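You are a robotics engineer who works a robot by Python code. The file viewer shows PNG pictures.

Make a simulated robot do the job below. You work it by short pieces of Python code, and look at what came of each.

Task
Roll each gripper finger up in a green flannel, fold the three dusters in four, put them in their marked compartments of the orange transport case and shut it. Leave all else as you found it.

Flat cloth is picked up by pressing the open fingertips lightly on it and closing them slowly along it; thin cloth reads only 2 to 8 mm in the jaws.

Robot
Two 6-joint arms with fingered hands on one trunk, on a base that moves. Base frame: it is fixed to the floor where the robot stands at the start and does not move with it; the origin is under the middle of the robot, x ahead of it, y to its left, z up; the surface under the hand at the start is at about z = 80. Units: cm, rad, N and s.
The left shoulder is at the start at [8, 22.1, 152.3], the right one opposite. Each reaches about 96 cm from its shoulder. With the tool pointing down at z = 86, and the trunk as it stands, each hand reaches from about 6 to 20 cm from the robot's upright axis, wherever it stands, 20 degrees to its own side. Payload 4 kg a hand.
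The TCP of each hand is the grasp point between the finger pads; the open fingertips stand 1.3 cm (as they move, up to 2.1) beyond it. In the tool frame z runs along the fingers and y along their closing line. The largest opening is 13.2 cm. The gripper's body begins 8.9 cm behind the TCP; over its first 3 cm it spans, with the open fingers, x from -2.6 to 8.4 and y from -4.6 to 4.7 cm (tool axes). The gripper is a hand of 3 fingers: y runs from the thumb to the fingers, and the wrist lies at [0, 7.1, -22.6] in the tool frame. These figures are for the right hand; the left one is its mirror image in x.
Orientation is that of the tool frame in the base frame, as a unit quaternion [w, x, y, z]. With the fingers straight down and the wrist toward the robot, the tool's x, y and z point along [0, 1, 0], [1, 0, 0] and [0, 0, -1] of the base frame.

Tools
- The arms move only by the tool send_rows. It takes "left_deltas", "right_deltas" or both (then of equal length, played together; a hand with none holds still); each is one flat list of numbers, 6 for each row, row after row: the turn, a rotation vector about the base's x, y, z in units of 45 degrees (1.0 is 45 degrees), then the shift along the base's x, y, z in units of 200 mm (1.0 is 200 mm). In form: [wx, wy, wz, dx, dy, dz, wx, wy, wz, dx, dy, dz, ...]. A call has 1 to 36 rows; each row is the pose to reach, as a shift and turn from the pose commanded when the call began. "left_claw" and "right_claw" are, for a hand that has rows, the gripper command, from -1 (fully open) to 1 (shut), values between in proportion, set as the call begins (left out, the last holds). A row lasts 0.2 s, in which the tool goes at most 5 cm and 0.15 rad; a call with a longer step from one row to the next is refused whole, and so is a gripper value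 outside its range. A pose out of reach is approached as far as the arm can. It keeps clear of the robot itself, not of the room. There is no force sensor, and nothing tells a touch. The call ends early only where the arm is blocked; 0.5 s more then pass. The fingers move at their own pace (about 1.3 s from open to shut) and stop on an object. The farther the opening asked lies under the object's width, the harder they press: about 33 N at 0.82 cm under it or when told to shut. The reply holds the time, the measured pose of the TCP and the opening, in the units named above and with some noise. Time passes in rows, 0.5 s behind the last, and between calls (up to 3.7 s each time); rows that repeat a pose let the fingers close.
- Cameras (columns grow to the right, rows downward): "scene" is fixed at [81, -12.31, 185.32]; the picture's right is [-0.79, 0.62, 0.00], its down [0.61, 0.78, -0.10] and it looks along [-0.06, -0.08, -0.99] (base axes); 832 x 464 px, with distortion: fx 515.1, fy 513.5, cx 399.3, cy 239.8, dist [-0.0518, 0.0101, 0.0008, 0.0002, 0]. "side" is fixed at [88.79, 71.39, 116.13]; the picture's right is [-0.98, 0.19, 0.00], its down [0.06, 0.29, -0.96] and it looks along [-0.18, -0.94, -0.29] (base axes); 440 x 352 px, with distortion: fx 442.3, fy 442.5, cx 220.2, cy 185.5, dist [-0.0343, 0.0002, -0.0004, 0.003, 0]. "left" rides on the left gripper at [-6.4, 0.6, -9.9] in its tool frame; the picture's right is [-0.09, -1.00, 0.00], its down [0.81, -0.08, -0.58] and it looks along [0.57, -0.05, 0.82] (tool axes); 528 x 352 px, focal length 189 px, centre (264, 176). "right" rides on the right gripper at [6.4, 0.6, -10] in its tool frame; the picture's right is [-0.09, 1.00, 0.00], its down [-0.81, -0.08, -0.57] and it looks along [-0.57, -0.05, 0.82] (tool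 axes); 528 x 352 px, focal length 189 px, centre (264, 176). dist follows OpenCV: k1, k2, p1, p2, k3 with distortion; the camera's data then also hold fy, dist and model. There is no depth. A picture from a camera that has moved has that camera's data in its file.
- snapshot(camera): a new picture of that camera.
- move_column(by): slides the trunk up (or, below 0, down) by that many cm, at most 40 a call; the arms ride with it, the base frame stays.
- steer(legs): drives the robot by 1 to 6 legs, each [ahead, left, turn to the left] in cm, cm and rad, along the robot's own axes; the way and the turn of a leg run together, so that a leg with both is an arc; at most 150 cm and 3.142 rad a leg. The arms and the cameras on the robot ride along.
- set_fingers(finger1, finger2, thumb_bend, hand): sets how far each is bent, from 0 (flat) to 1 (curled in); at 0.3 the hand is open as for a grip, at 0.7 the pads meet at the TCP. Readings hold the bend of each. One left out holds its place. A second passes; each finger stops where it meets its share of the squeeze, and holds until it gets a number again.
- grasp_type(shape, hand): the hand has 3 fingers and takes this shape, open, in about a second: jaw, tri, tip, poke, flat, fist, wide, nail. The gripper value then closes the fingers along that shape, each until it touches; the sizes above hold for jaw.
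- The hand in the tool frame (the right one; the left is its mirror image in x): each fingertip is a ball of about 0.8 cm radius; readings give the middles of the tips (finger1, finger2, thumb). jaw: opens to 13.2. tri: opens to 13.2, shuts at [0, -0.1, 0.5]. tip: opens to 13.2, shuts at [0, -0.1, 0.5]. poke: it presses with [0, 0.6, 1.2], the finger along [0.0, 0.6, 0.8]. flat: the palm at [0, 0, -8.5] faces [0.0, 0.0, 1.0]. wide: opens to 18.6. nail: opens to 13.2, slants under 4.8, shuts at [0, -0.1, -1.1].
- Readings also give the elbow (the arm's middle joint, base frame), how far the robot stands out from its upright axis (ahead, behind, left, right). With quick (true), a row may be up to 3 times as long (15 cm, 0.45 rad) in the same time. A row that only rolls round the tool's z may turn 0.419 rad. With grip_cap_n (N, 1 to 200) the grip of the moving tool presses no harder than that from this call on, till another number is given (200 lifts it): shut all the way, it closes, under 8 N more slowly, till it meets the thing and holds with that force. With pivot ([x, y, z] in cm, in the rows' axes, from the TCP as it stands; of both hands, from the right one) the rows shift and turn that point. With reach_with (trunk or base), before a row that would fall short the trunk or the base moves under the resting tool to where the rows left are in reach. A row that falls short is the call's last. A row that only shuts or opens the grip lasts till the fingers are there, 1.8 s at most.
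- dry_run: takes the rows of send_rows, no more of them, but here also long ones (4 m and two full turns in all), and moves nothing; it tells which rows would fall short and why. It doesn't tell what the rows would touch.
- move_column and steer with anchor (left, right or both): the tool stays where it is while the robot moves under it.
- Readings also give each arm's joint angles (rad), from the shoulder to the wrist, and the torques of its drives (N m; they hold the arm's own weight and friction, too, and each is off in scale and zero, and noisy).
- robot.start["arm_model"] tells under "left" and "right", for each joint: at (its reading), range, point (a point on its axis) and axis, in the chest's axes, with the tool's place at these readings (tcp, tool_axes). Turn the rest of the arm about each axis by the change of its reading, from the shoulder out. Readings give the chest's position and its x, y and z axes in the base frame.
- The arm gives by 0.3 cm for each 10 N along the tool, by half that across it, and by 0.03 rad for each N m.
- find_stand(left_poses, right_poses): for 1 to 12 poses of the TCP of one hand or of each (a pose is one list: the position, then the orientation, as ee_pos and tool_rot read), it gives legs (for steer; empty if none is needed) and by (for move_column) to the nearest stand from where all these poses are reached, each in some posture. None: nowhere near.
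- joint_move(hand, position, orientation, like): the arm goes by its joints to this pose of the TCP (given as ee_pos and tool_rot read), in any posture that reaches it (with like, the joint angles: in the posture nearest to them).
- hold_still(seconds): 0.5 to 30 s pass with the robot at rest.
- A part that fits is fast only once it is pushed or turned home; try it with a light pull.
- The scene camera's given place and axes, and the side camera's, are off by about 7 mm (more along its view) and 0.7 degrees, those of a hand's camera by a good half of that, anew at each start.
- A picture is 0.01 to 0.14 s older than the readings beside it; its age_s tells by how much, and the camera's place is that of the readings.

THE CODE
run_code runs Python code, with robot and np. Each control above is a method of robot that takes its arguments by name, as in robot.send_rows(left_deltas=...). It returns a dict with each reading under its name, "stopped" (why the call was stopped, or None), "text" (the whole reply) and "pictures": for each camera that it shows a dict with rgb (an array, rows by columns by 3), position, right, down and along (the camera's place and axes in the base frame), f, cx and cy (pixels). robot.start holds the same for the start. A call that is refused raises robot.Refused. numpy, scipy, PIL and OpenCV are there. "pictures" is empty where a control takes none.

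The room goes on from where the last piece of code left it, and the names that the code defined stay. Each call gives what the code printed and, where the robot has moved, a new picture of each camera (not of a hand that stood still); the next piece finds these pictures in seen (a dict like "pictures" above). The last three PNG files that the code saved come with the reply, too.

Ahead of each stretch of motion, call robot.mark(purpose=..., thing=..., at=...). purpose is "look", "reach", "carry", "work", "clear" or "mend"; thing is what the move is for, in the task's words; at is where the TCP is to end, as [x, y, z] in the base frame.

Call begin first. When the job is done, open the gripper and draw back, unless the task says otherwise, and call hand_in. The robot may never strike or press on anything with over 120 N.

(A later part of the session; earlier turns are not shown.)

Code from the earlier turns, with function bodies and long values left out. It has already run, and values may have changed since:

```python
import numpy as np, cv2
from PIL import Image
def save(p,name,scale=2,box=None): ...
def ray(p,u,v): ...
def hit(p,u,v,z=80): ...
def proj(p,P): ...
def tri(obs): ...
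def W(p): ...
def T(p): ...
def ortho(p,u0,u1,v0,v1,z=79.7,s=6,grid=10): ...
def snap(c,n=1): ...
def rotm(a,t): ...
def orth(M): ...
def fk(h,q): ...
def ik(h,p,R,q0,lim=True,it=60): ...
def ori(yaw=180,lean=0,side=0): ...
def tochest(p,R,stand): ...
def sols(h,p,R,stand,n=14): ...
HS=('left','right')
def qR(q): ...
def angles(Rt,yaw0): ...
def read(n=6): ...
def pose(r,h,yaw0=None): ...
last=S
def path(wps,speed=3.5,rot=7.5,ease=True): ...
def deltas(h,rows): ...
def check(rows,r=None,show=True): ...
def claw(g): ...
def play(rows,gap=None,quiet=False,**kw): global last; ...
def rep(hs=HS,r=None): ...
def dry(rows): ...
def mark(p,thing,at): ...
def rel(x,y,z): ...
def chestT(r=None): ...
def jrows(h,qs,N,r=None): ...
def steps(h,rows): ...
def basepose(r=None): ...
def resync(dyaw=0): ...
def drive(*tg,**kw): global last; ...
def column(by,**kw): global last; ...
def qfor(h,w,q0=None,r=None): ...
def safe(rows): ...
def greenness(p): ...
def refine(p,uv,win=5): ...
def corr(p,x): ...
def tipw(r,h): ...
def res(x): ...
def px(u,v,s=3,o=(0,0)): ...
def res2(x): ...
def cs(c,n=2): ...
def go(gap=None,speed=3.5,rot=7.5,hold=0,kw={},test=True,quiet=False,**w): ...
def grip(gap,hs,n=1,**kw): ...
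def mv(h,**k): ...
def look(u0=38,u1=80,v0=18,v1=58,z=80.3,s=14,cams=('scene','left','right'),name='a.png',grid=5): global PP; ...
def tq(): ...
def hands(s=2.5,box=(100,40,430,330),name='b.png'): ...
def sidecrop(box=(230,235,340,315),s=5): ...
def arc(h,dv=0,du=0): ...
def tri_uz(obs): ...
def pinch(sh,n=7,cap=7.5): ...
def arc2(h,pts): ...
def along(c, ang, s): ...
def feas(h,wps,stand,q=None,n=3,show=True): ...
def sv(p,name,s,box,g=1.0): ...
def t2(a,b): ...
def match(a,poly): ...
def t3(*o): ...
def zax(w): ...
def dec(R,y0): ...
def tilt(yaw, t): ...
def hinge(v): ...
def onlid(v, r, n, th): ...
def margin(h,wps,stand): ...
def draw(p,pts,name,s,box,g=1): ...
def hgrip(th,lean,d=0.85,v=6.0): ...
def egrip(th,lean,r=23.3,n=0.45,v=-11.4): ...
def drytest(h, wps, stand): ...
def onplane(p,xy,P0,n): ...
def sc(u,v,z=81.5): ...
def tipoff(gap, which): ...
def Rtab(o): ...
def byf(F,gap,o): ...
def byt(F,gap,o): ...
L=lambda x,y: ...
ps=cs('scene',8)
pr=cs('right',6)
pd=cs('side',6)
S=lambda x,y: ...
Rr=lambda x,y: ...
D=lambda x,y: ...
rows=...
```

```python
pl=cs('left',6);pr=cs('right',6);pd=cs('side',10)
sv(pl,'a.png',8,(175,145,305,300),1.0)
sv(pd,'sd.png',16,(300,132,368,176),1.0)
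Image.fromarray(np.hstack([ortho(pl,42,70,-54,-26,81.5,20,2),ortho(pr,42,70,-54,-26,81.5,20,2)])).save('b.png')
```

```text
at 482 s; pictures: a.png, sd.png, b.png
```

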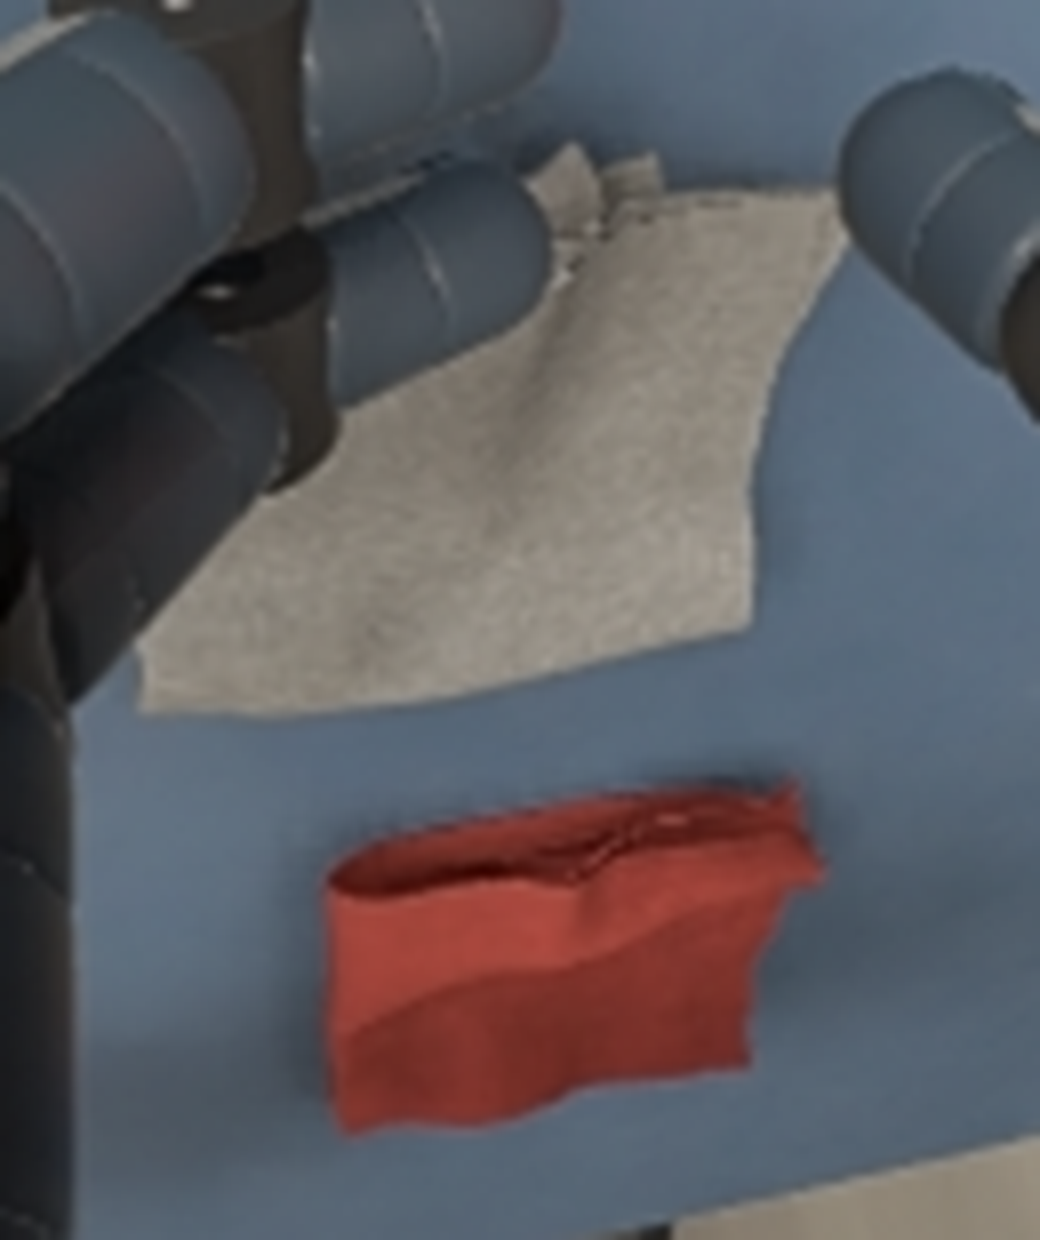

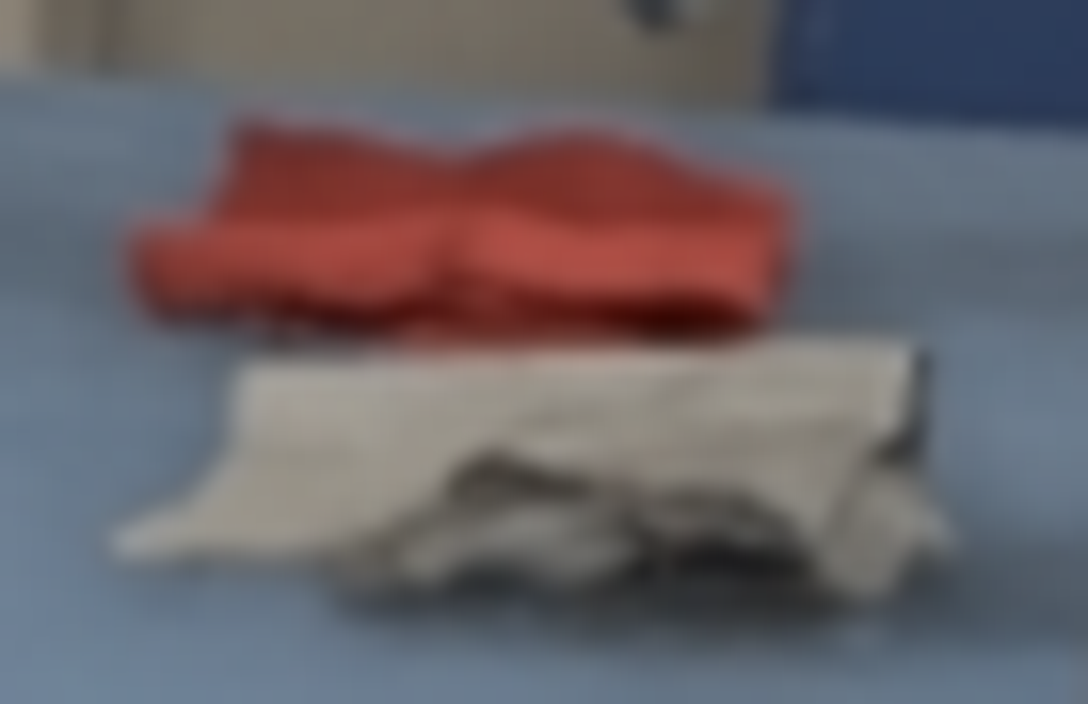

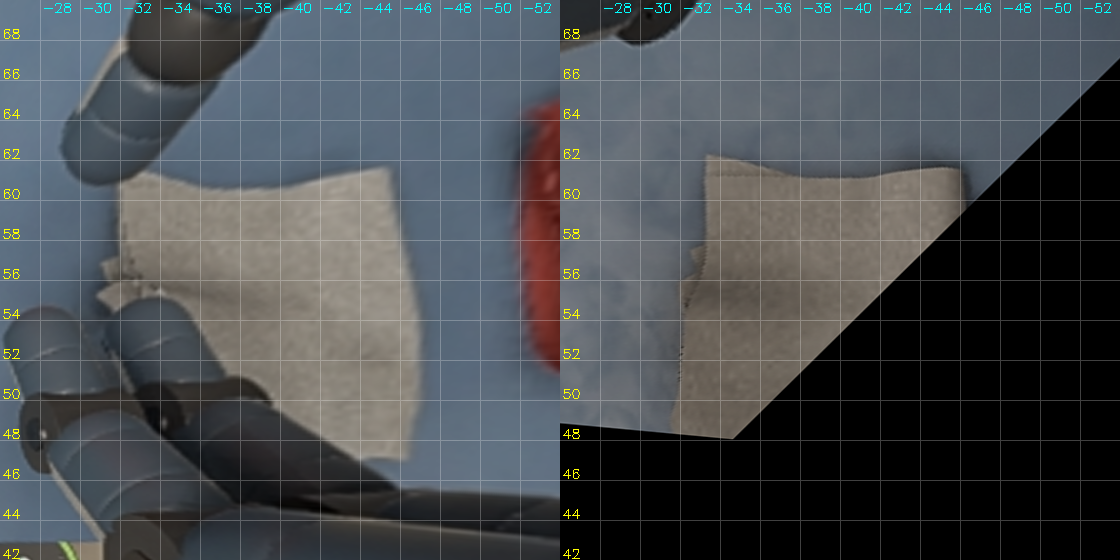

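```python
SD=15
L_=[[49,-27,93,-177,12,10],[47,-34.6,87,-180,10,SD]]
R_2=[[54,-46,95,175,12,-13],[47.3,-43.9,87,180,10,-SD]]
rows=path({'left':L_,'right':R_2},3.2,7.5);check(rows)
go(left=L_,right=R_2,speed=3.2,gap=3.2)
hands(s=1.6,box=(0,0,528,352))
pd=cs('side',4);sv(pd,'sd.png',7,(280,60,420,185),1.0)
```

```text
left 11 rows; err 0.02 at 1 qmin [ -30.  -27.    0.  127.  -18.  -62. -164.] qmax [ -10.  -22.    0.  138.   -8.  -51. -138.] maxstep 6.0 elbow zmin 104.0 wrist umax 39.6
right 11 rows; err 0.0 at 1 qmin [ -36.  -23.    0.  111.  -41.  -90. -142.] qmax [ -27.   14.    0.  130.  -18.  -55. -124.] maxstep 6.0 elbow zmin 102.4 wrist umax 55.1
wrist dist min 20.2
left at [  46.98  -34.35   87.1  -179.95   10.12   15.17] err [-0.02  0.25  0.1   0.05  0.12  0.17] gap 3.11 q [ -31.  -27.    0.  127.  -19.  -52. -137.]
right at [ 47.34 -43.78  86.9  179.92  10.33 -14.61] err [ 0.04  0.12 -0.1  -0.08  0.33  0.39] gap 3.29 q [ -37.  -24.    0.  126.  -24.  -55. -131.]
at 485 s; pictures: scene, right, left, side, b.png, sd.png
```

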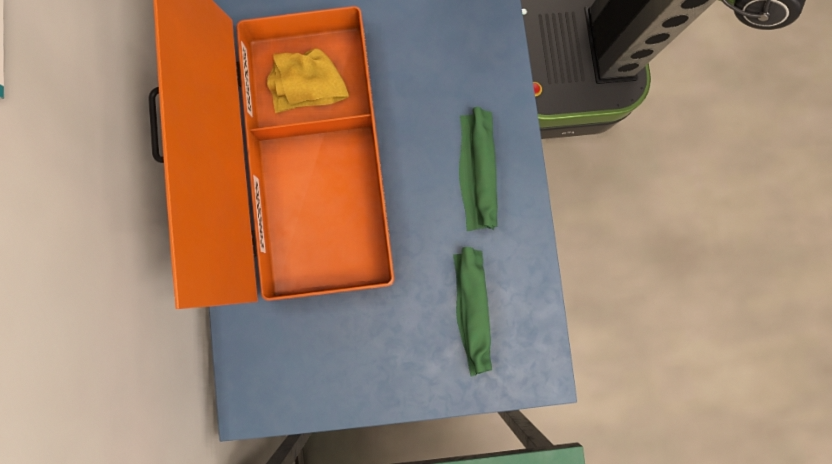

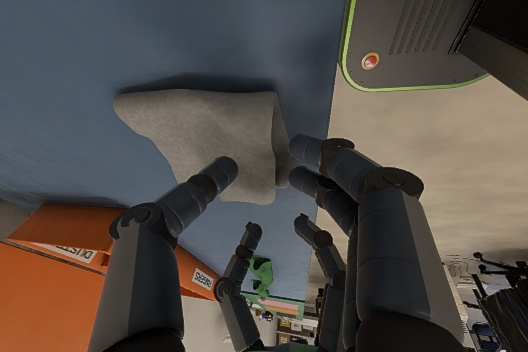

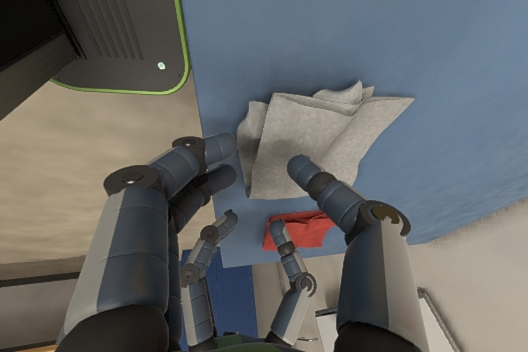

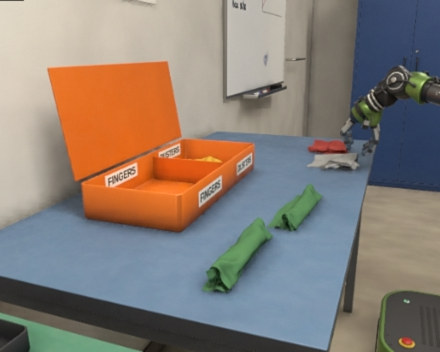

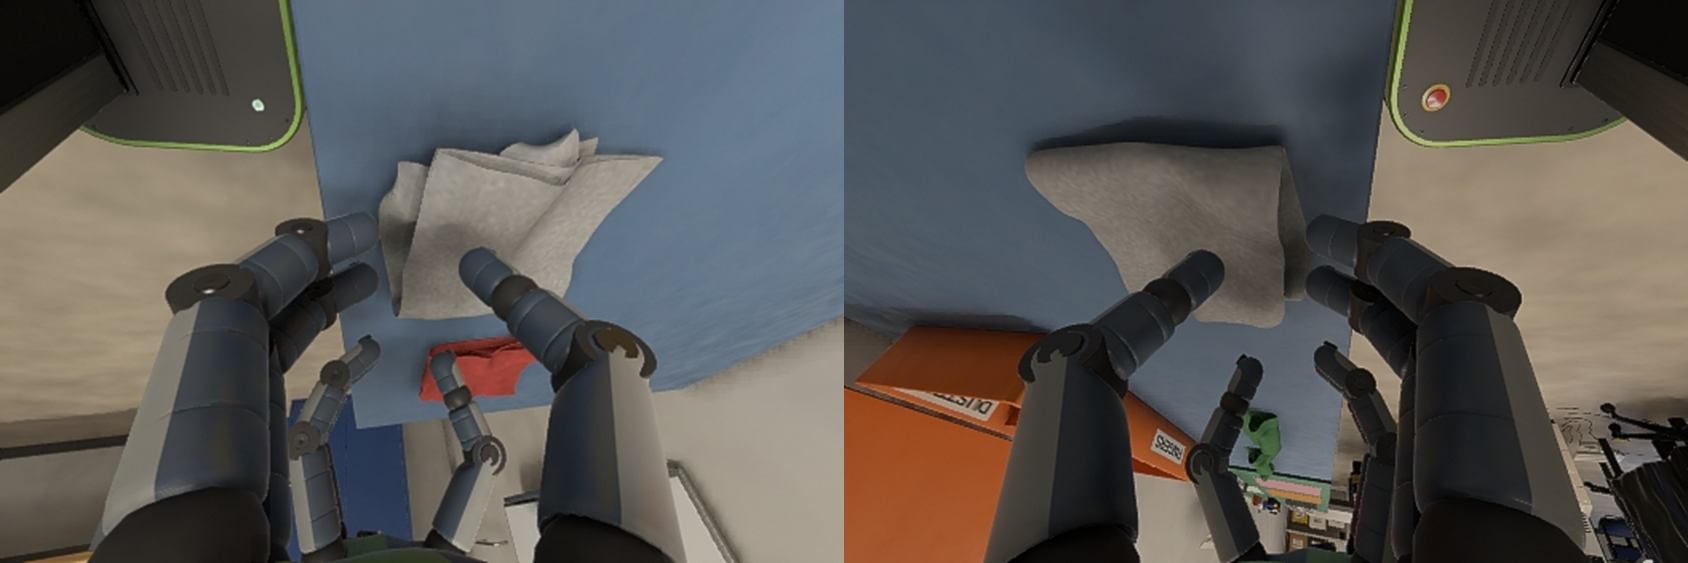

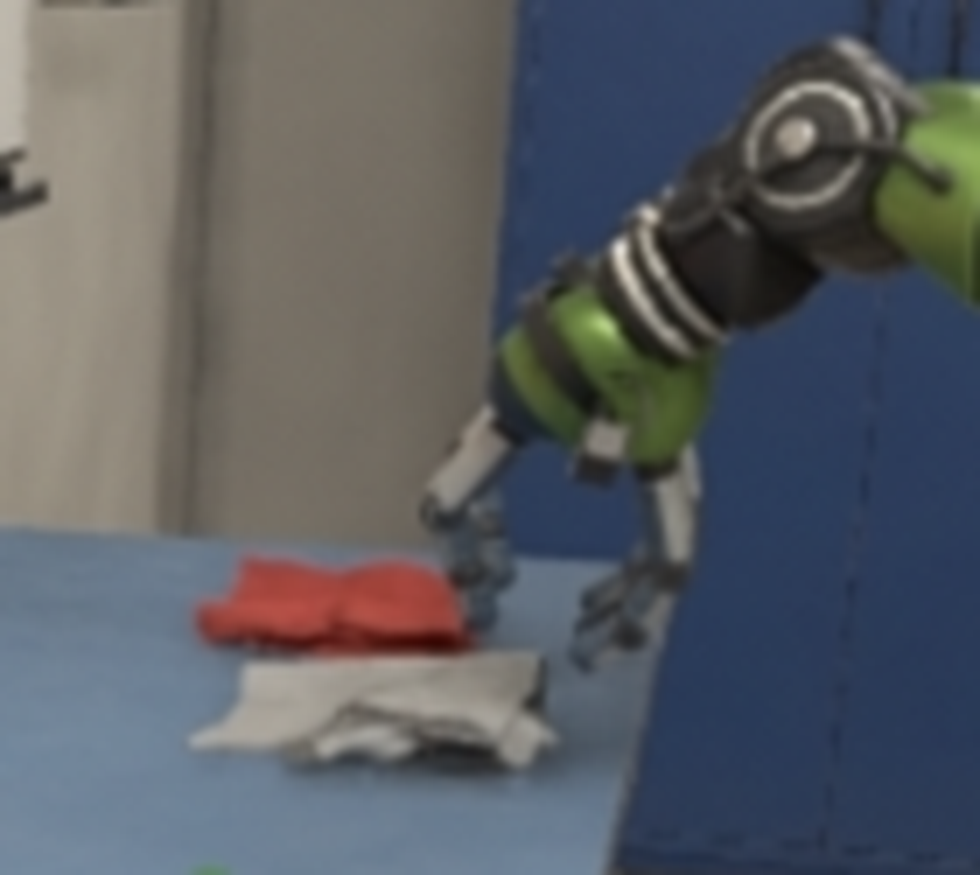

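```python
pl=cs('left',6);pr=cs('right',6)
sv(pl,'a.png',5,(215,65,425,215),1.0)
sv(pr,'b.png',5,(100,65,320,215),0.7)
Image.fromarray(np.hstack([ortho(pl,40,66,-52,-26,81,22,2),ortho(pr,40,66,-52,-26,81,22,2)])).save('c.png')
```

```text
at 485 s; pictures: a.png, b.png, c.png
```

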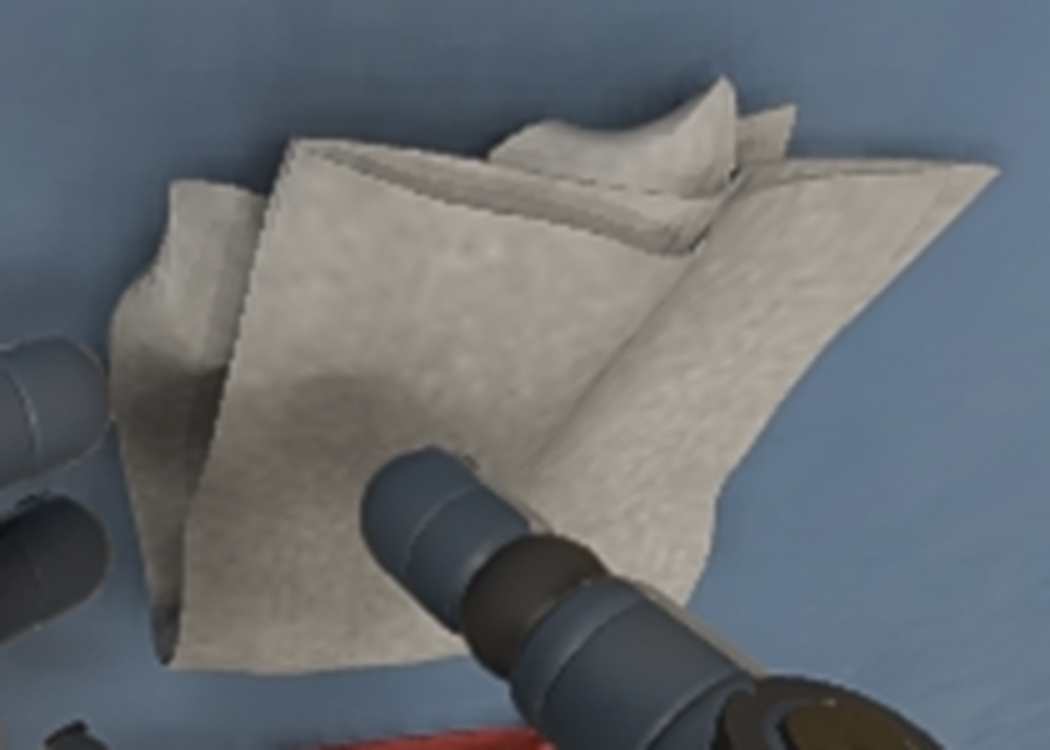

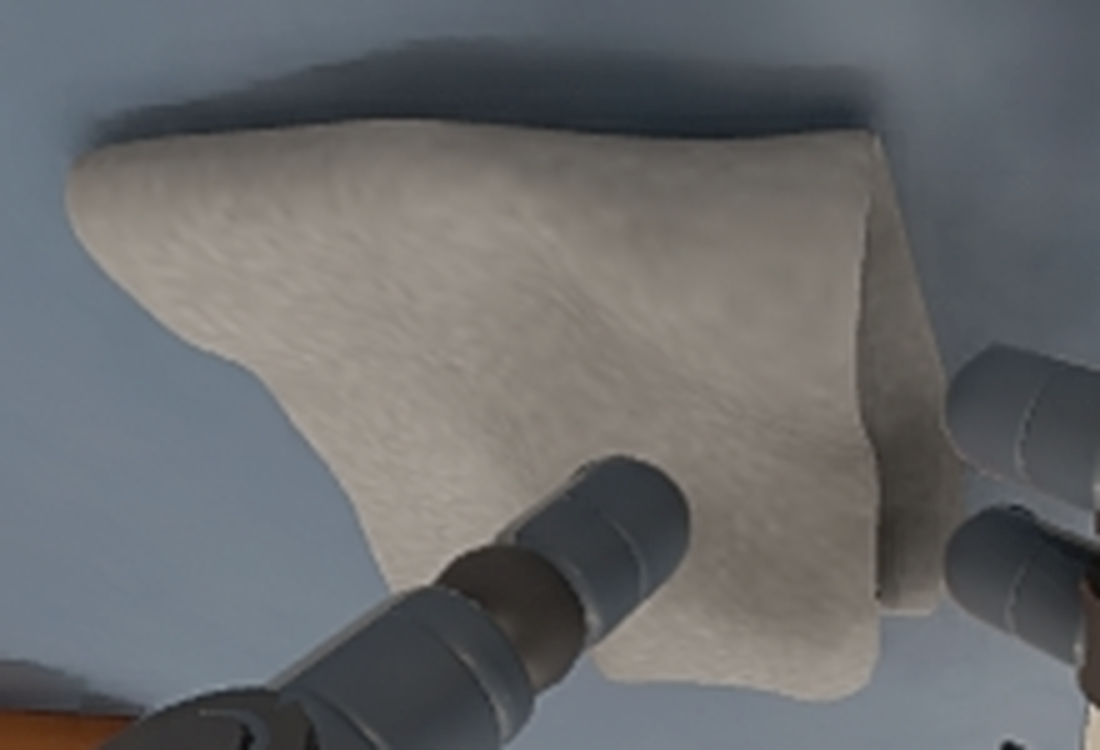

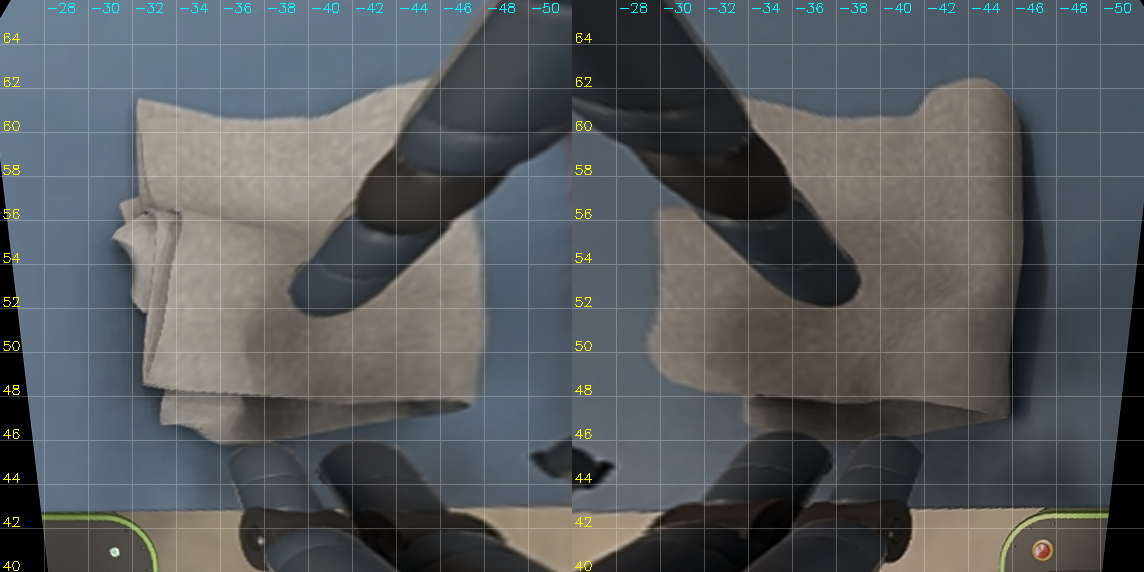

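```python
L=lambda x,y:(pl,*px(x,y,5,(215,65)));Rr=lambda x,y:(pr,*px(x,y,5,(100,65)))
print('O',t3(L(170,665),Rr(872,132)),'C1',t3(L(293,140),Rr(865,692)),'C2',t3(L(172,183),Rr(932,612)))
sg={'left':1,'right':-1};YW={'left':-180,'right':180}
def o2(h,lean,s=SD):return [YW[h],lean,sg[h]*s]
TH={'left':(49.55,-35.4),'right':(50.3,-44.05)}
w={h:[byt([TH[h][0]-0.15,TH[h][1],83.6],3.2,o2(h,7)),byt([*TH[h],81.6],3.2,o2(h,6))] for h in HS}
print(np.round(w['left'],2),np.round(w['right'],2))
go(**w,speed=[1.6,0.8],hold=1);tq()
for h in HS:print(h,[T(x).round(2) for x in tipw(last,h)])
pl=cs('left',3);pr=cs('right',3)
sv(pl,'a.png',4,(170,40,440,240),1.0)
sv(pr,'b.png',4,(80,40,350,240),0.7)
```

```text
O (array([ 47.29, -46.14,  81.71]), [0.29, 0.29]) C1 (array([ 48.34, -31.95,  82.15]), [0.1, 0.1]) C2 (array([ 46.78, -33.5 ,  80.69]), [0.01, 0.01])
[[  46.87  -35.38   83.69 -180.      7.     15.  ]
 [  47.02  -35.36   81.73 -180.      6.     15.  ]] [[ 47.62 -44.07  83.69 180.     7.   -15.  ]
 [ 47.77 -44.09  81.73 180.     6.   -15.  ]]
left at [  47.    -35.13   82.02 -179.68    6.06   15.11] err [-0.02  0.24  0.29  0.32  0.06  0.11] gap 3.19 q [ -30.  -25.    0.  118.  -16.  -48. -137.]
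right at [ 47.62 -43.92  82.   179.99   6.12 -14.64] err [-0.15  0.16  0.27 -0.01  0.12  0.36] gap 3.32 q [ -34.  -22.    0.  117.  -19.  -50. -134.]
tq [ 1.3  -0.52 -0.22 10.13  0.02  0.58  0.11] [-1.29  1.94 -0.38  3.11 -0.1   0.22  0.07]
tips [-1.24  2.36  0.54  1.21  2.34  0.52  0.01 -2.49  0.34] [ 1.18  2.33  0.31 -1.23  2.4   0.47 -0.01 -2.6   0.44]
left [array([ 44.71, -34.15,  80.94]), array([ 44.74, -36.51,  81.6 ]), array([ 49.52, -35.14,  81.95])]
right [array([ 45.33, -44.92,  81.16]), array([ 45.28, -42.55,  81.61]), array([ 50.25, -43.87,  81.85])]
at 487 s; pictures: scene, right, left, side, a.png, b.png
```

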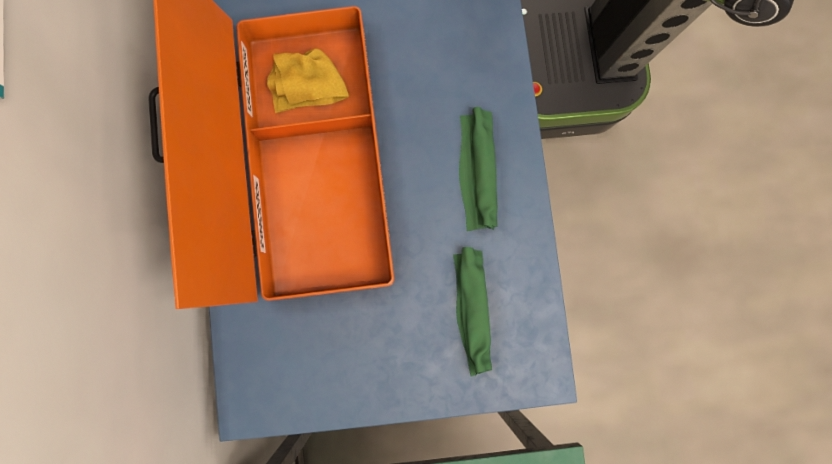

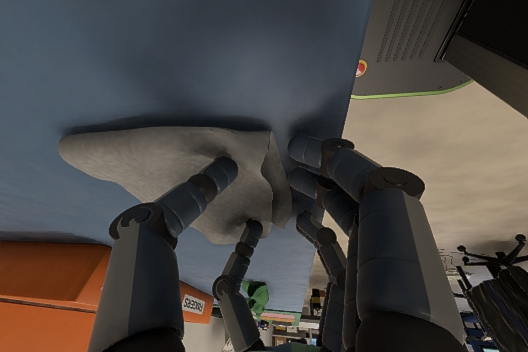

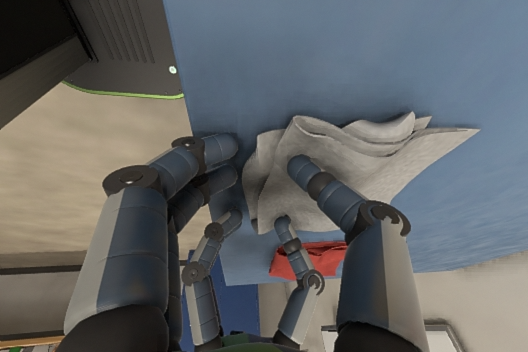

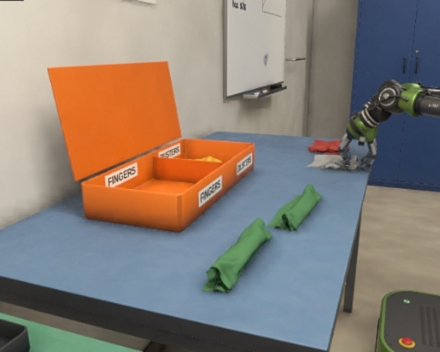

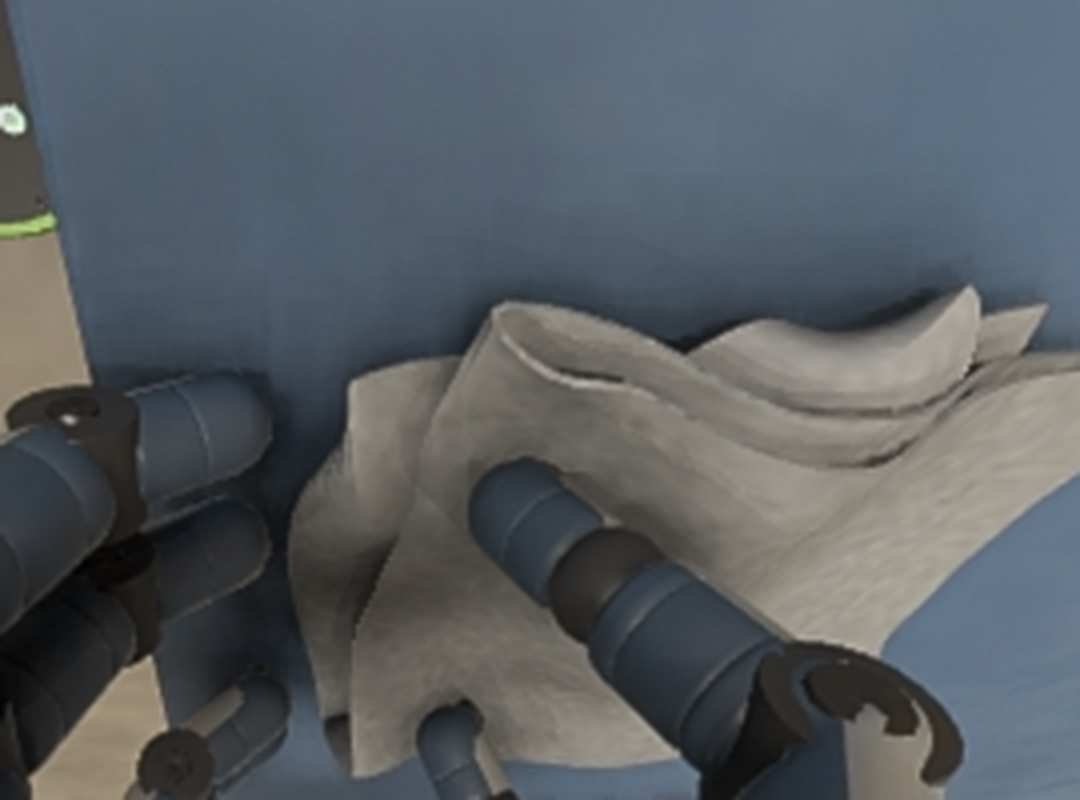

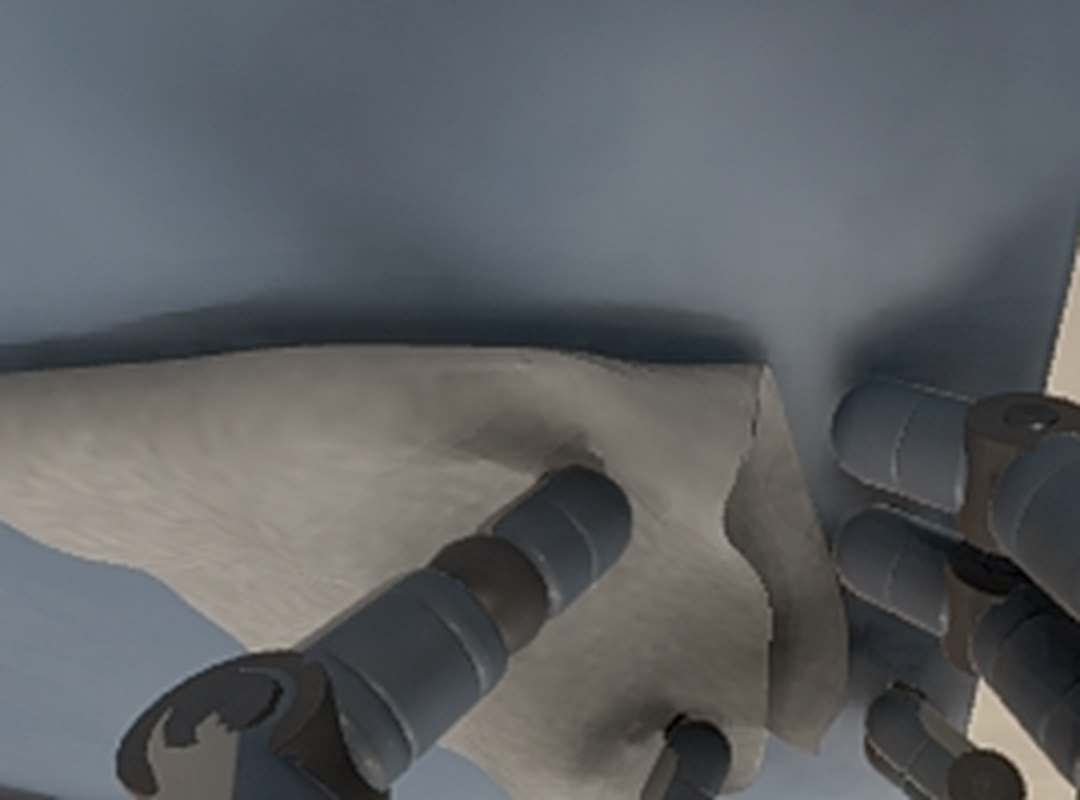

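```python
TH['left']=(50.75,-35.4)
go(left=[mv('left',dz=1.4)],speed=1.5,quiet=True)
go(left=[byt([TH['left'][0],TH['left'][1],83.1],4.3,o2('left',5)),byt([*TH['left'],81.6],4.3,o2('left',4))],gap=4.3,speed=0.6,hold=1)
print([T(x).round(2) for x in tipw(last,'left')])
pl=cs('left',3);sv(pl,'a.png',4,(170,40,440,240),1.0)
```

```text
left at [  47.84  -35.2    81.89 -179.9     4.28   14.94] err [ 0.16  0.15  0.11  0.1   0.28 -0.06] gap 4.23 q [ -28.  -23.    0.  118.  -13.  -50. -141.]
[array([ 45.  , -34.22,  80.89]), array([ 44.97, -36.51,  81.36]), array([ 50.97, -35.2 ,  81.72])]
at 490 s; pictures: scene, left, side, a.png
```

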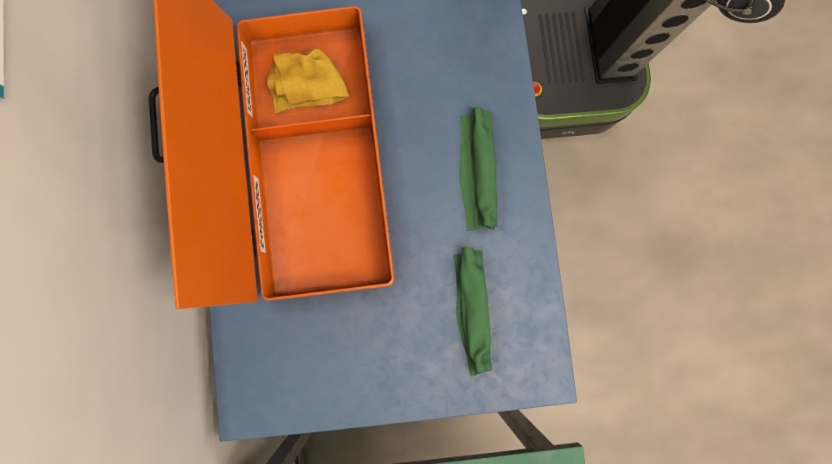

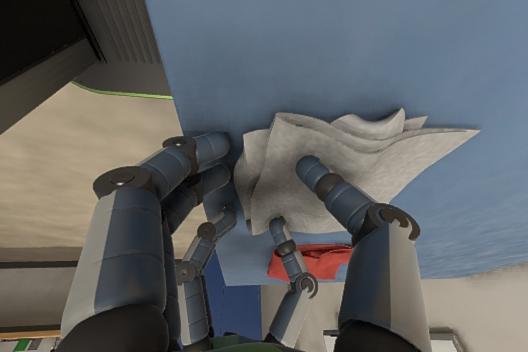

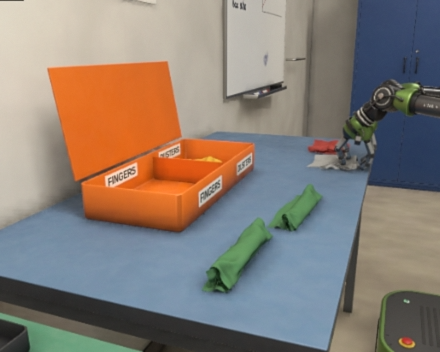

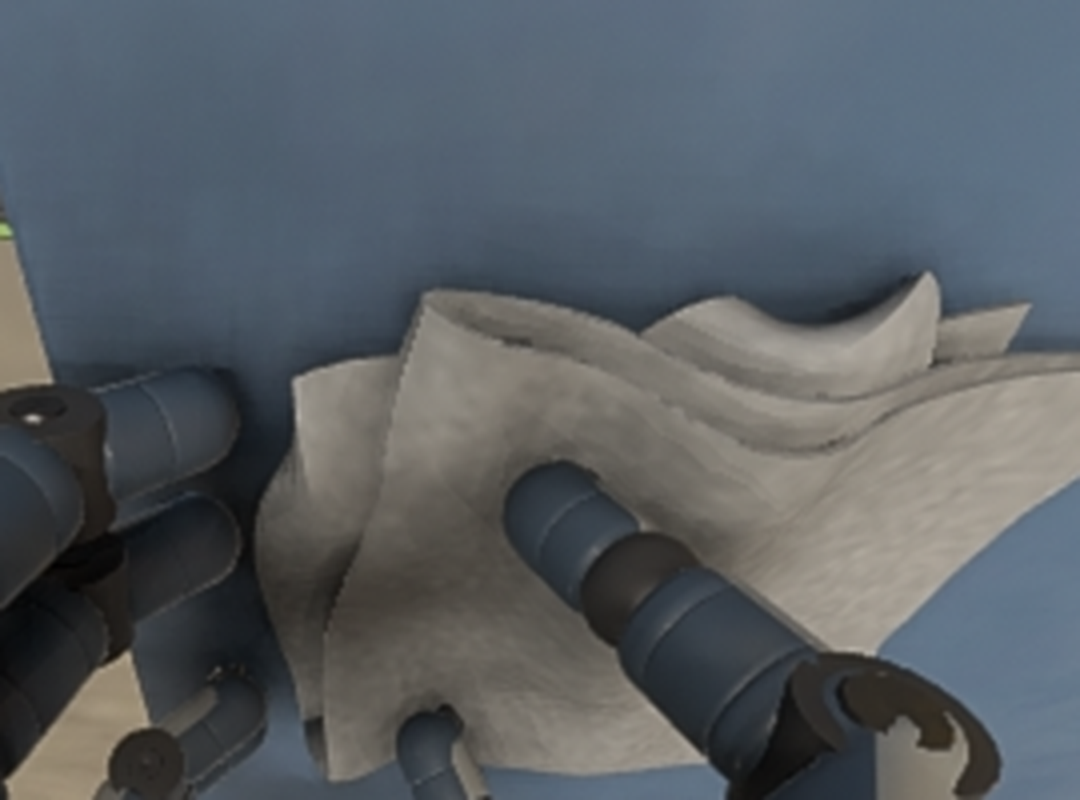

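```python
G0={'left':4.2,'right':3.2};L0={'left':4,'right':6}
def closing(TH,G0,L0,zt=81.5,l1=10,fs=(0.3,0.6,0.85,1,1,1),s=SD):
    return {h:np.array([byt([*TH[h],zt],G0[h]+(0.6-G0[h])*f,o2(h,L0[h]+(l1-L0[h])*f,s)) for f in fs]) for h in TH}
play(closing(TH,G0,L0),0,grip_cap_n=7.5);tq()
for h in HS:print(h,[T(x).round(2) for x in tipw(last,h)])
pl=cs('left',2);pr=cs('right',2)
sv(pl,'a.png',4,(170,40,440,240),1.0)
sv(pr,'b.png',4,(80,40,350,240),0.7)
```

```text
left at [  49.63  -35.21   81.95 -179.93    9.91   15.31] err [ 0.13  0.15  0.27  0.07 -0.09  0.31] gap 0.0 q [ -30.  -23.    0.  116.  -19.  -45. -136.]
right at [ 49.17 -43.9   81.86 179.88   9.98 -14.67] err [ 0.13  0.2   0.18 -0.12 -0.02  0.33] gap 0.03 q [ -34.  -22.    0.  116.  -24.  -47. -130.]
tq [ 0.84 -0.93  0.33 10.16 -0.2   0.74  0.15] [-0.63  0.64 -0.37  2.82 -0.46  0.12 -0.03]
tips [-1.16  1.34  0.47  1.21  0.75  0.67  0.02 -0.86  0.49] [ 1.21  0.93  0.43 -1.08  0.52  0.64  0.03 -0.86  0.59]
left [array([ 48.39, -34.27,  80.97]), array([ 49.01, -36.58,  81.51]), array([ 50.56, -35.31,  81.63])]
right [array([ 48.33, -44.92,  80.99]), array([ 48.78, -42.67,  81.44]), array([ 50.12, -43.82,  81.43])]
at 492 s; pictures: scene, right, left, side, a.png, b.png
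```

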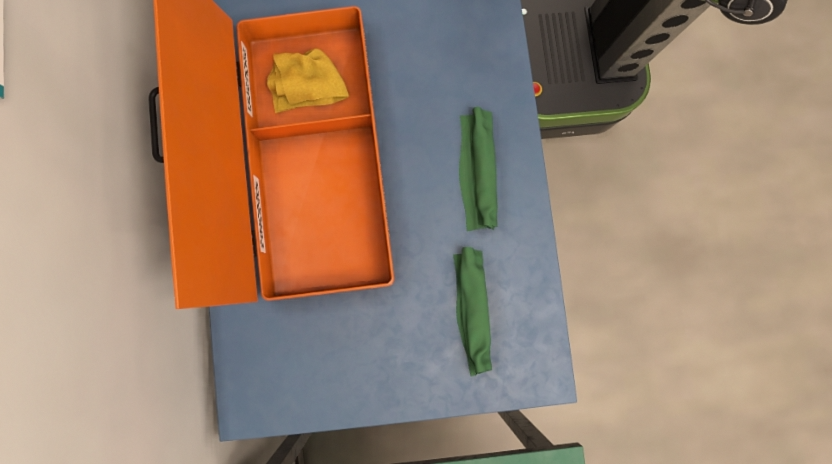

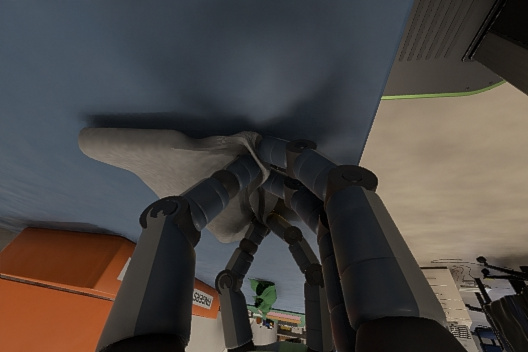

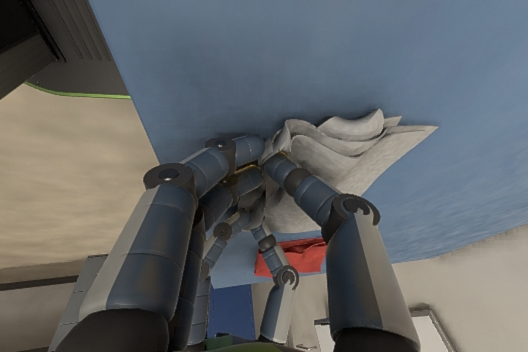

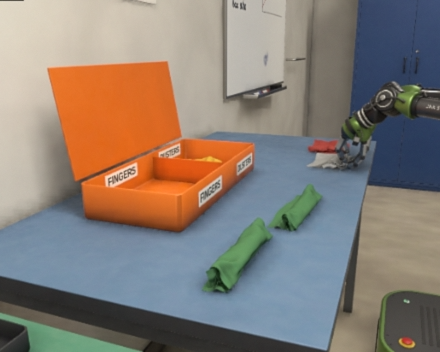

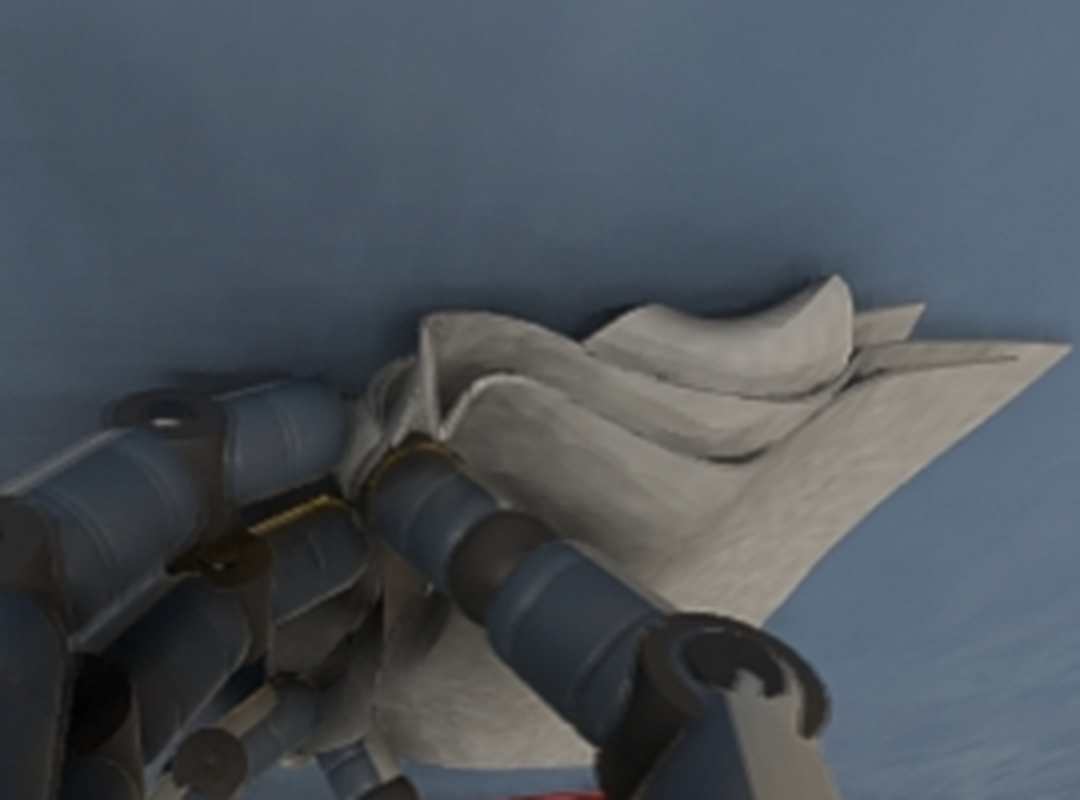

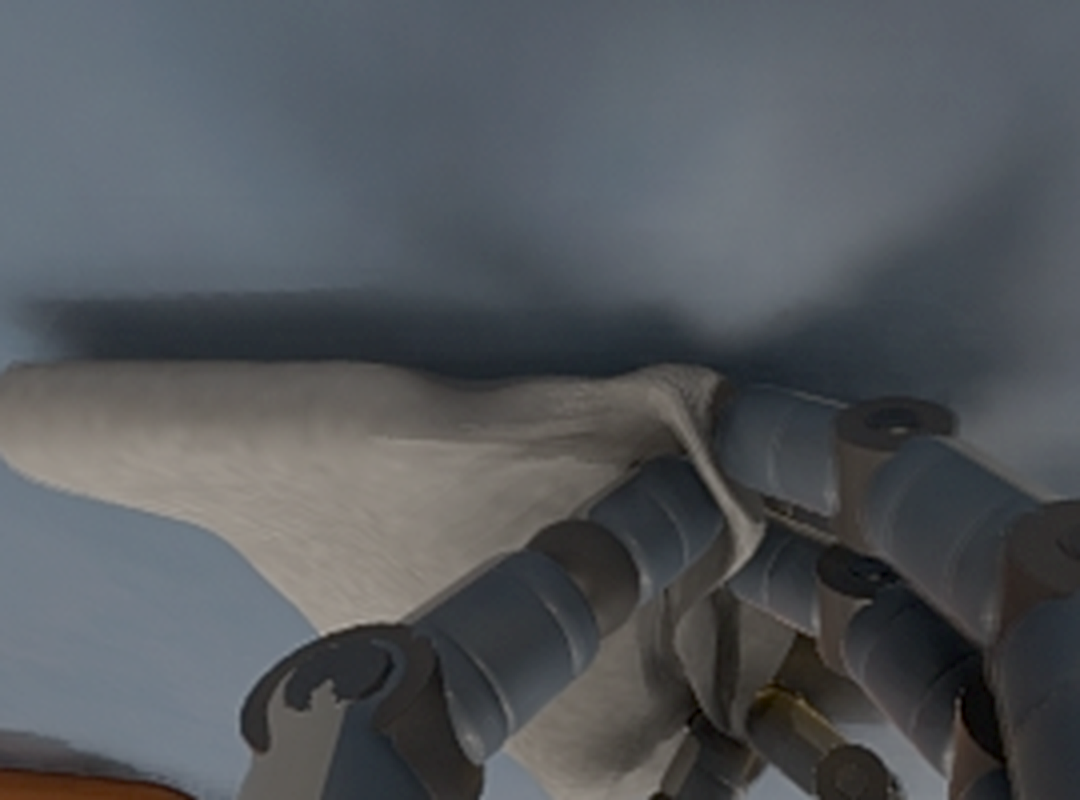

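```python
mark('carry','grey duster to the DUSTERS compartment',[87,-12.3,86])
w={h:[mv(h,du=0.3,dz=1.5),mv(h,du=2,dz=7,lean=13,dv=0.1*sg[h]),mv(h,du=5,dz=17,lean=18,dv=0.2*sg[h])] for h in HS}
go(**w,speed=[0.8,2,2.8],kw={'grip_cap_n':15},hold=1);tq()
pl=cs('left',2);pr=cs('right',2)
sv(pl,'a.png',3,(120,0,460,260),0.9)
sv(pr,'b.png',3,(80,0,420,260),0.7)
pd=cs('side',4);sv(pd,'sd.png',9,(285,70,395,180),1.0)
```

```text
left at [  54.73  -35.28   98.76 -179.94   17.89   15.45] err [ 0.23 -0.13  0.08  0.06 -0.11  0.45] gap 0.0 q [ -28.  -15.    0.  136.  -17.  -65. -145.]
right at [ 54.12 -43.92  98.71 179.95  17.88 -14.69] err [ 0.07  0.38  0.03 -0.05 -0.12  0.31] gap 0.03 q [ -32.  -14.    0.  136.  -21.  -66. -142.]
tq [ 2.1   1.68  0.34 11.99 -0.65  0.79 -0.02] [-0.13  3.86 -0.38  4.78 -1.18  0.28 -0.12]
tips [-1.23  0.51  0.54  1.2   0.55  0.57  0.02 -0.86  0.49] [ 1.2   0.34  0.46 -1.21  0.29  0.64  0.05 -0.92  0.45]
at 496 s; pictures: scene, right, left, side, a.png, b.png, sd.png
```

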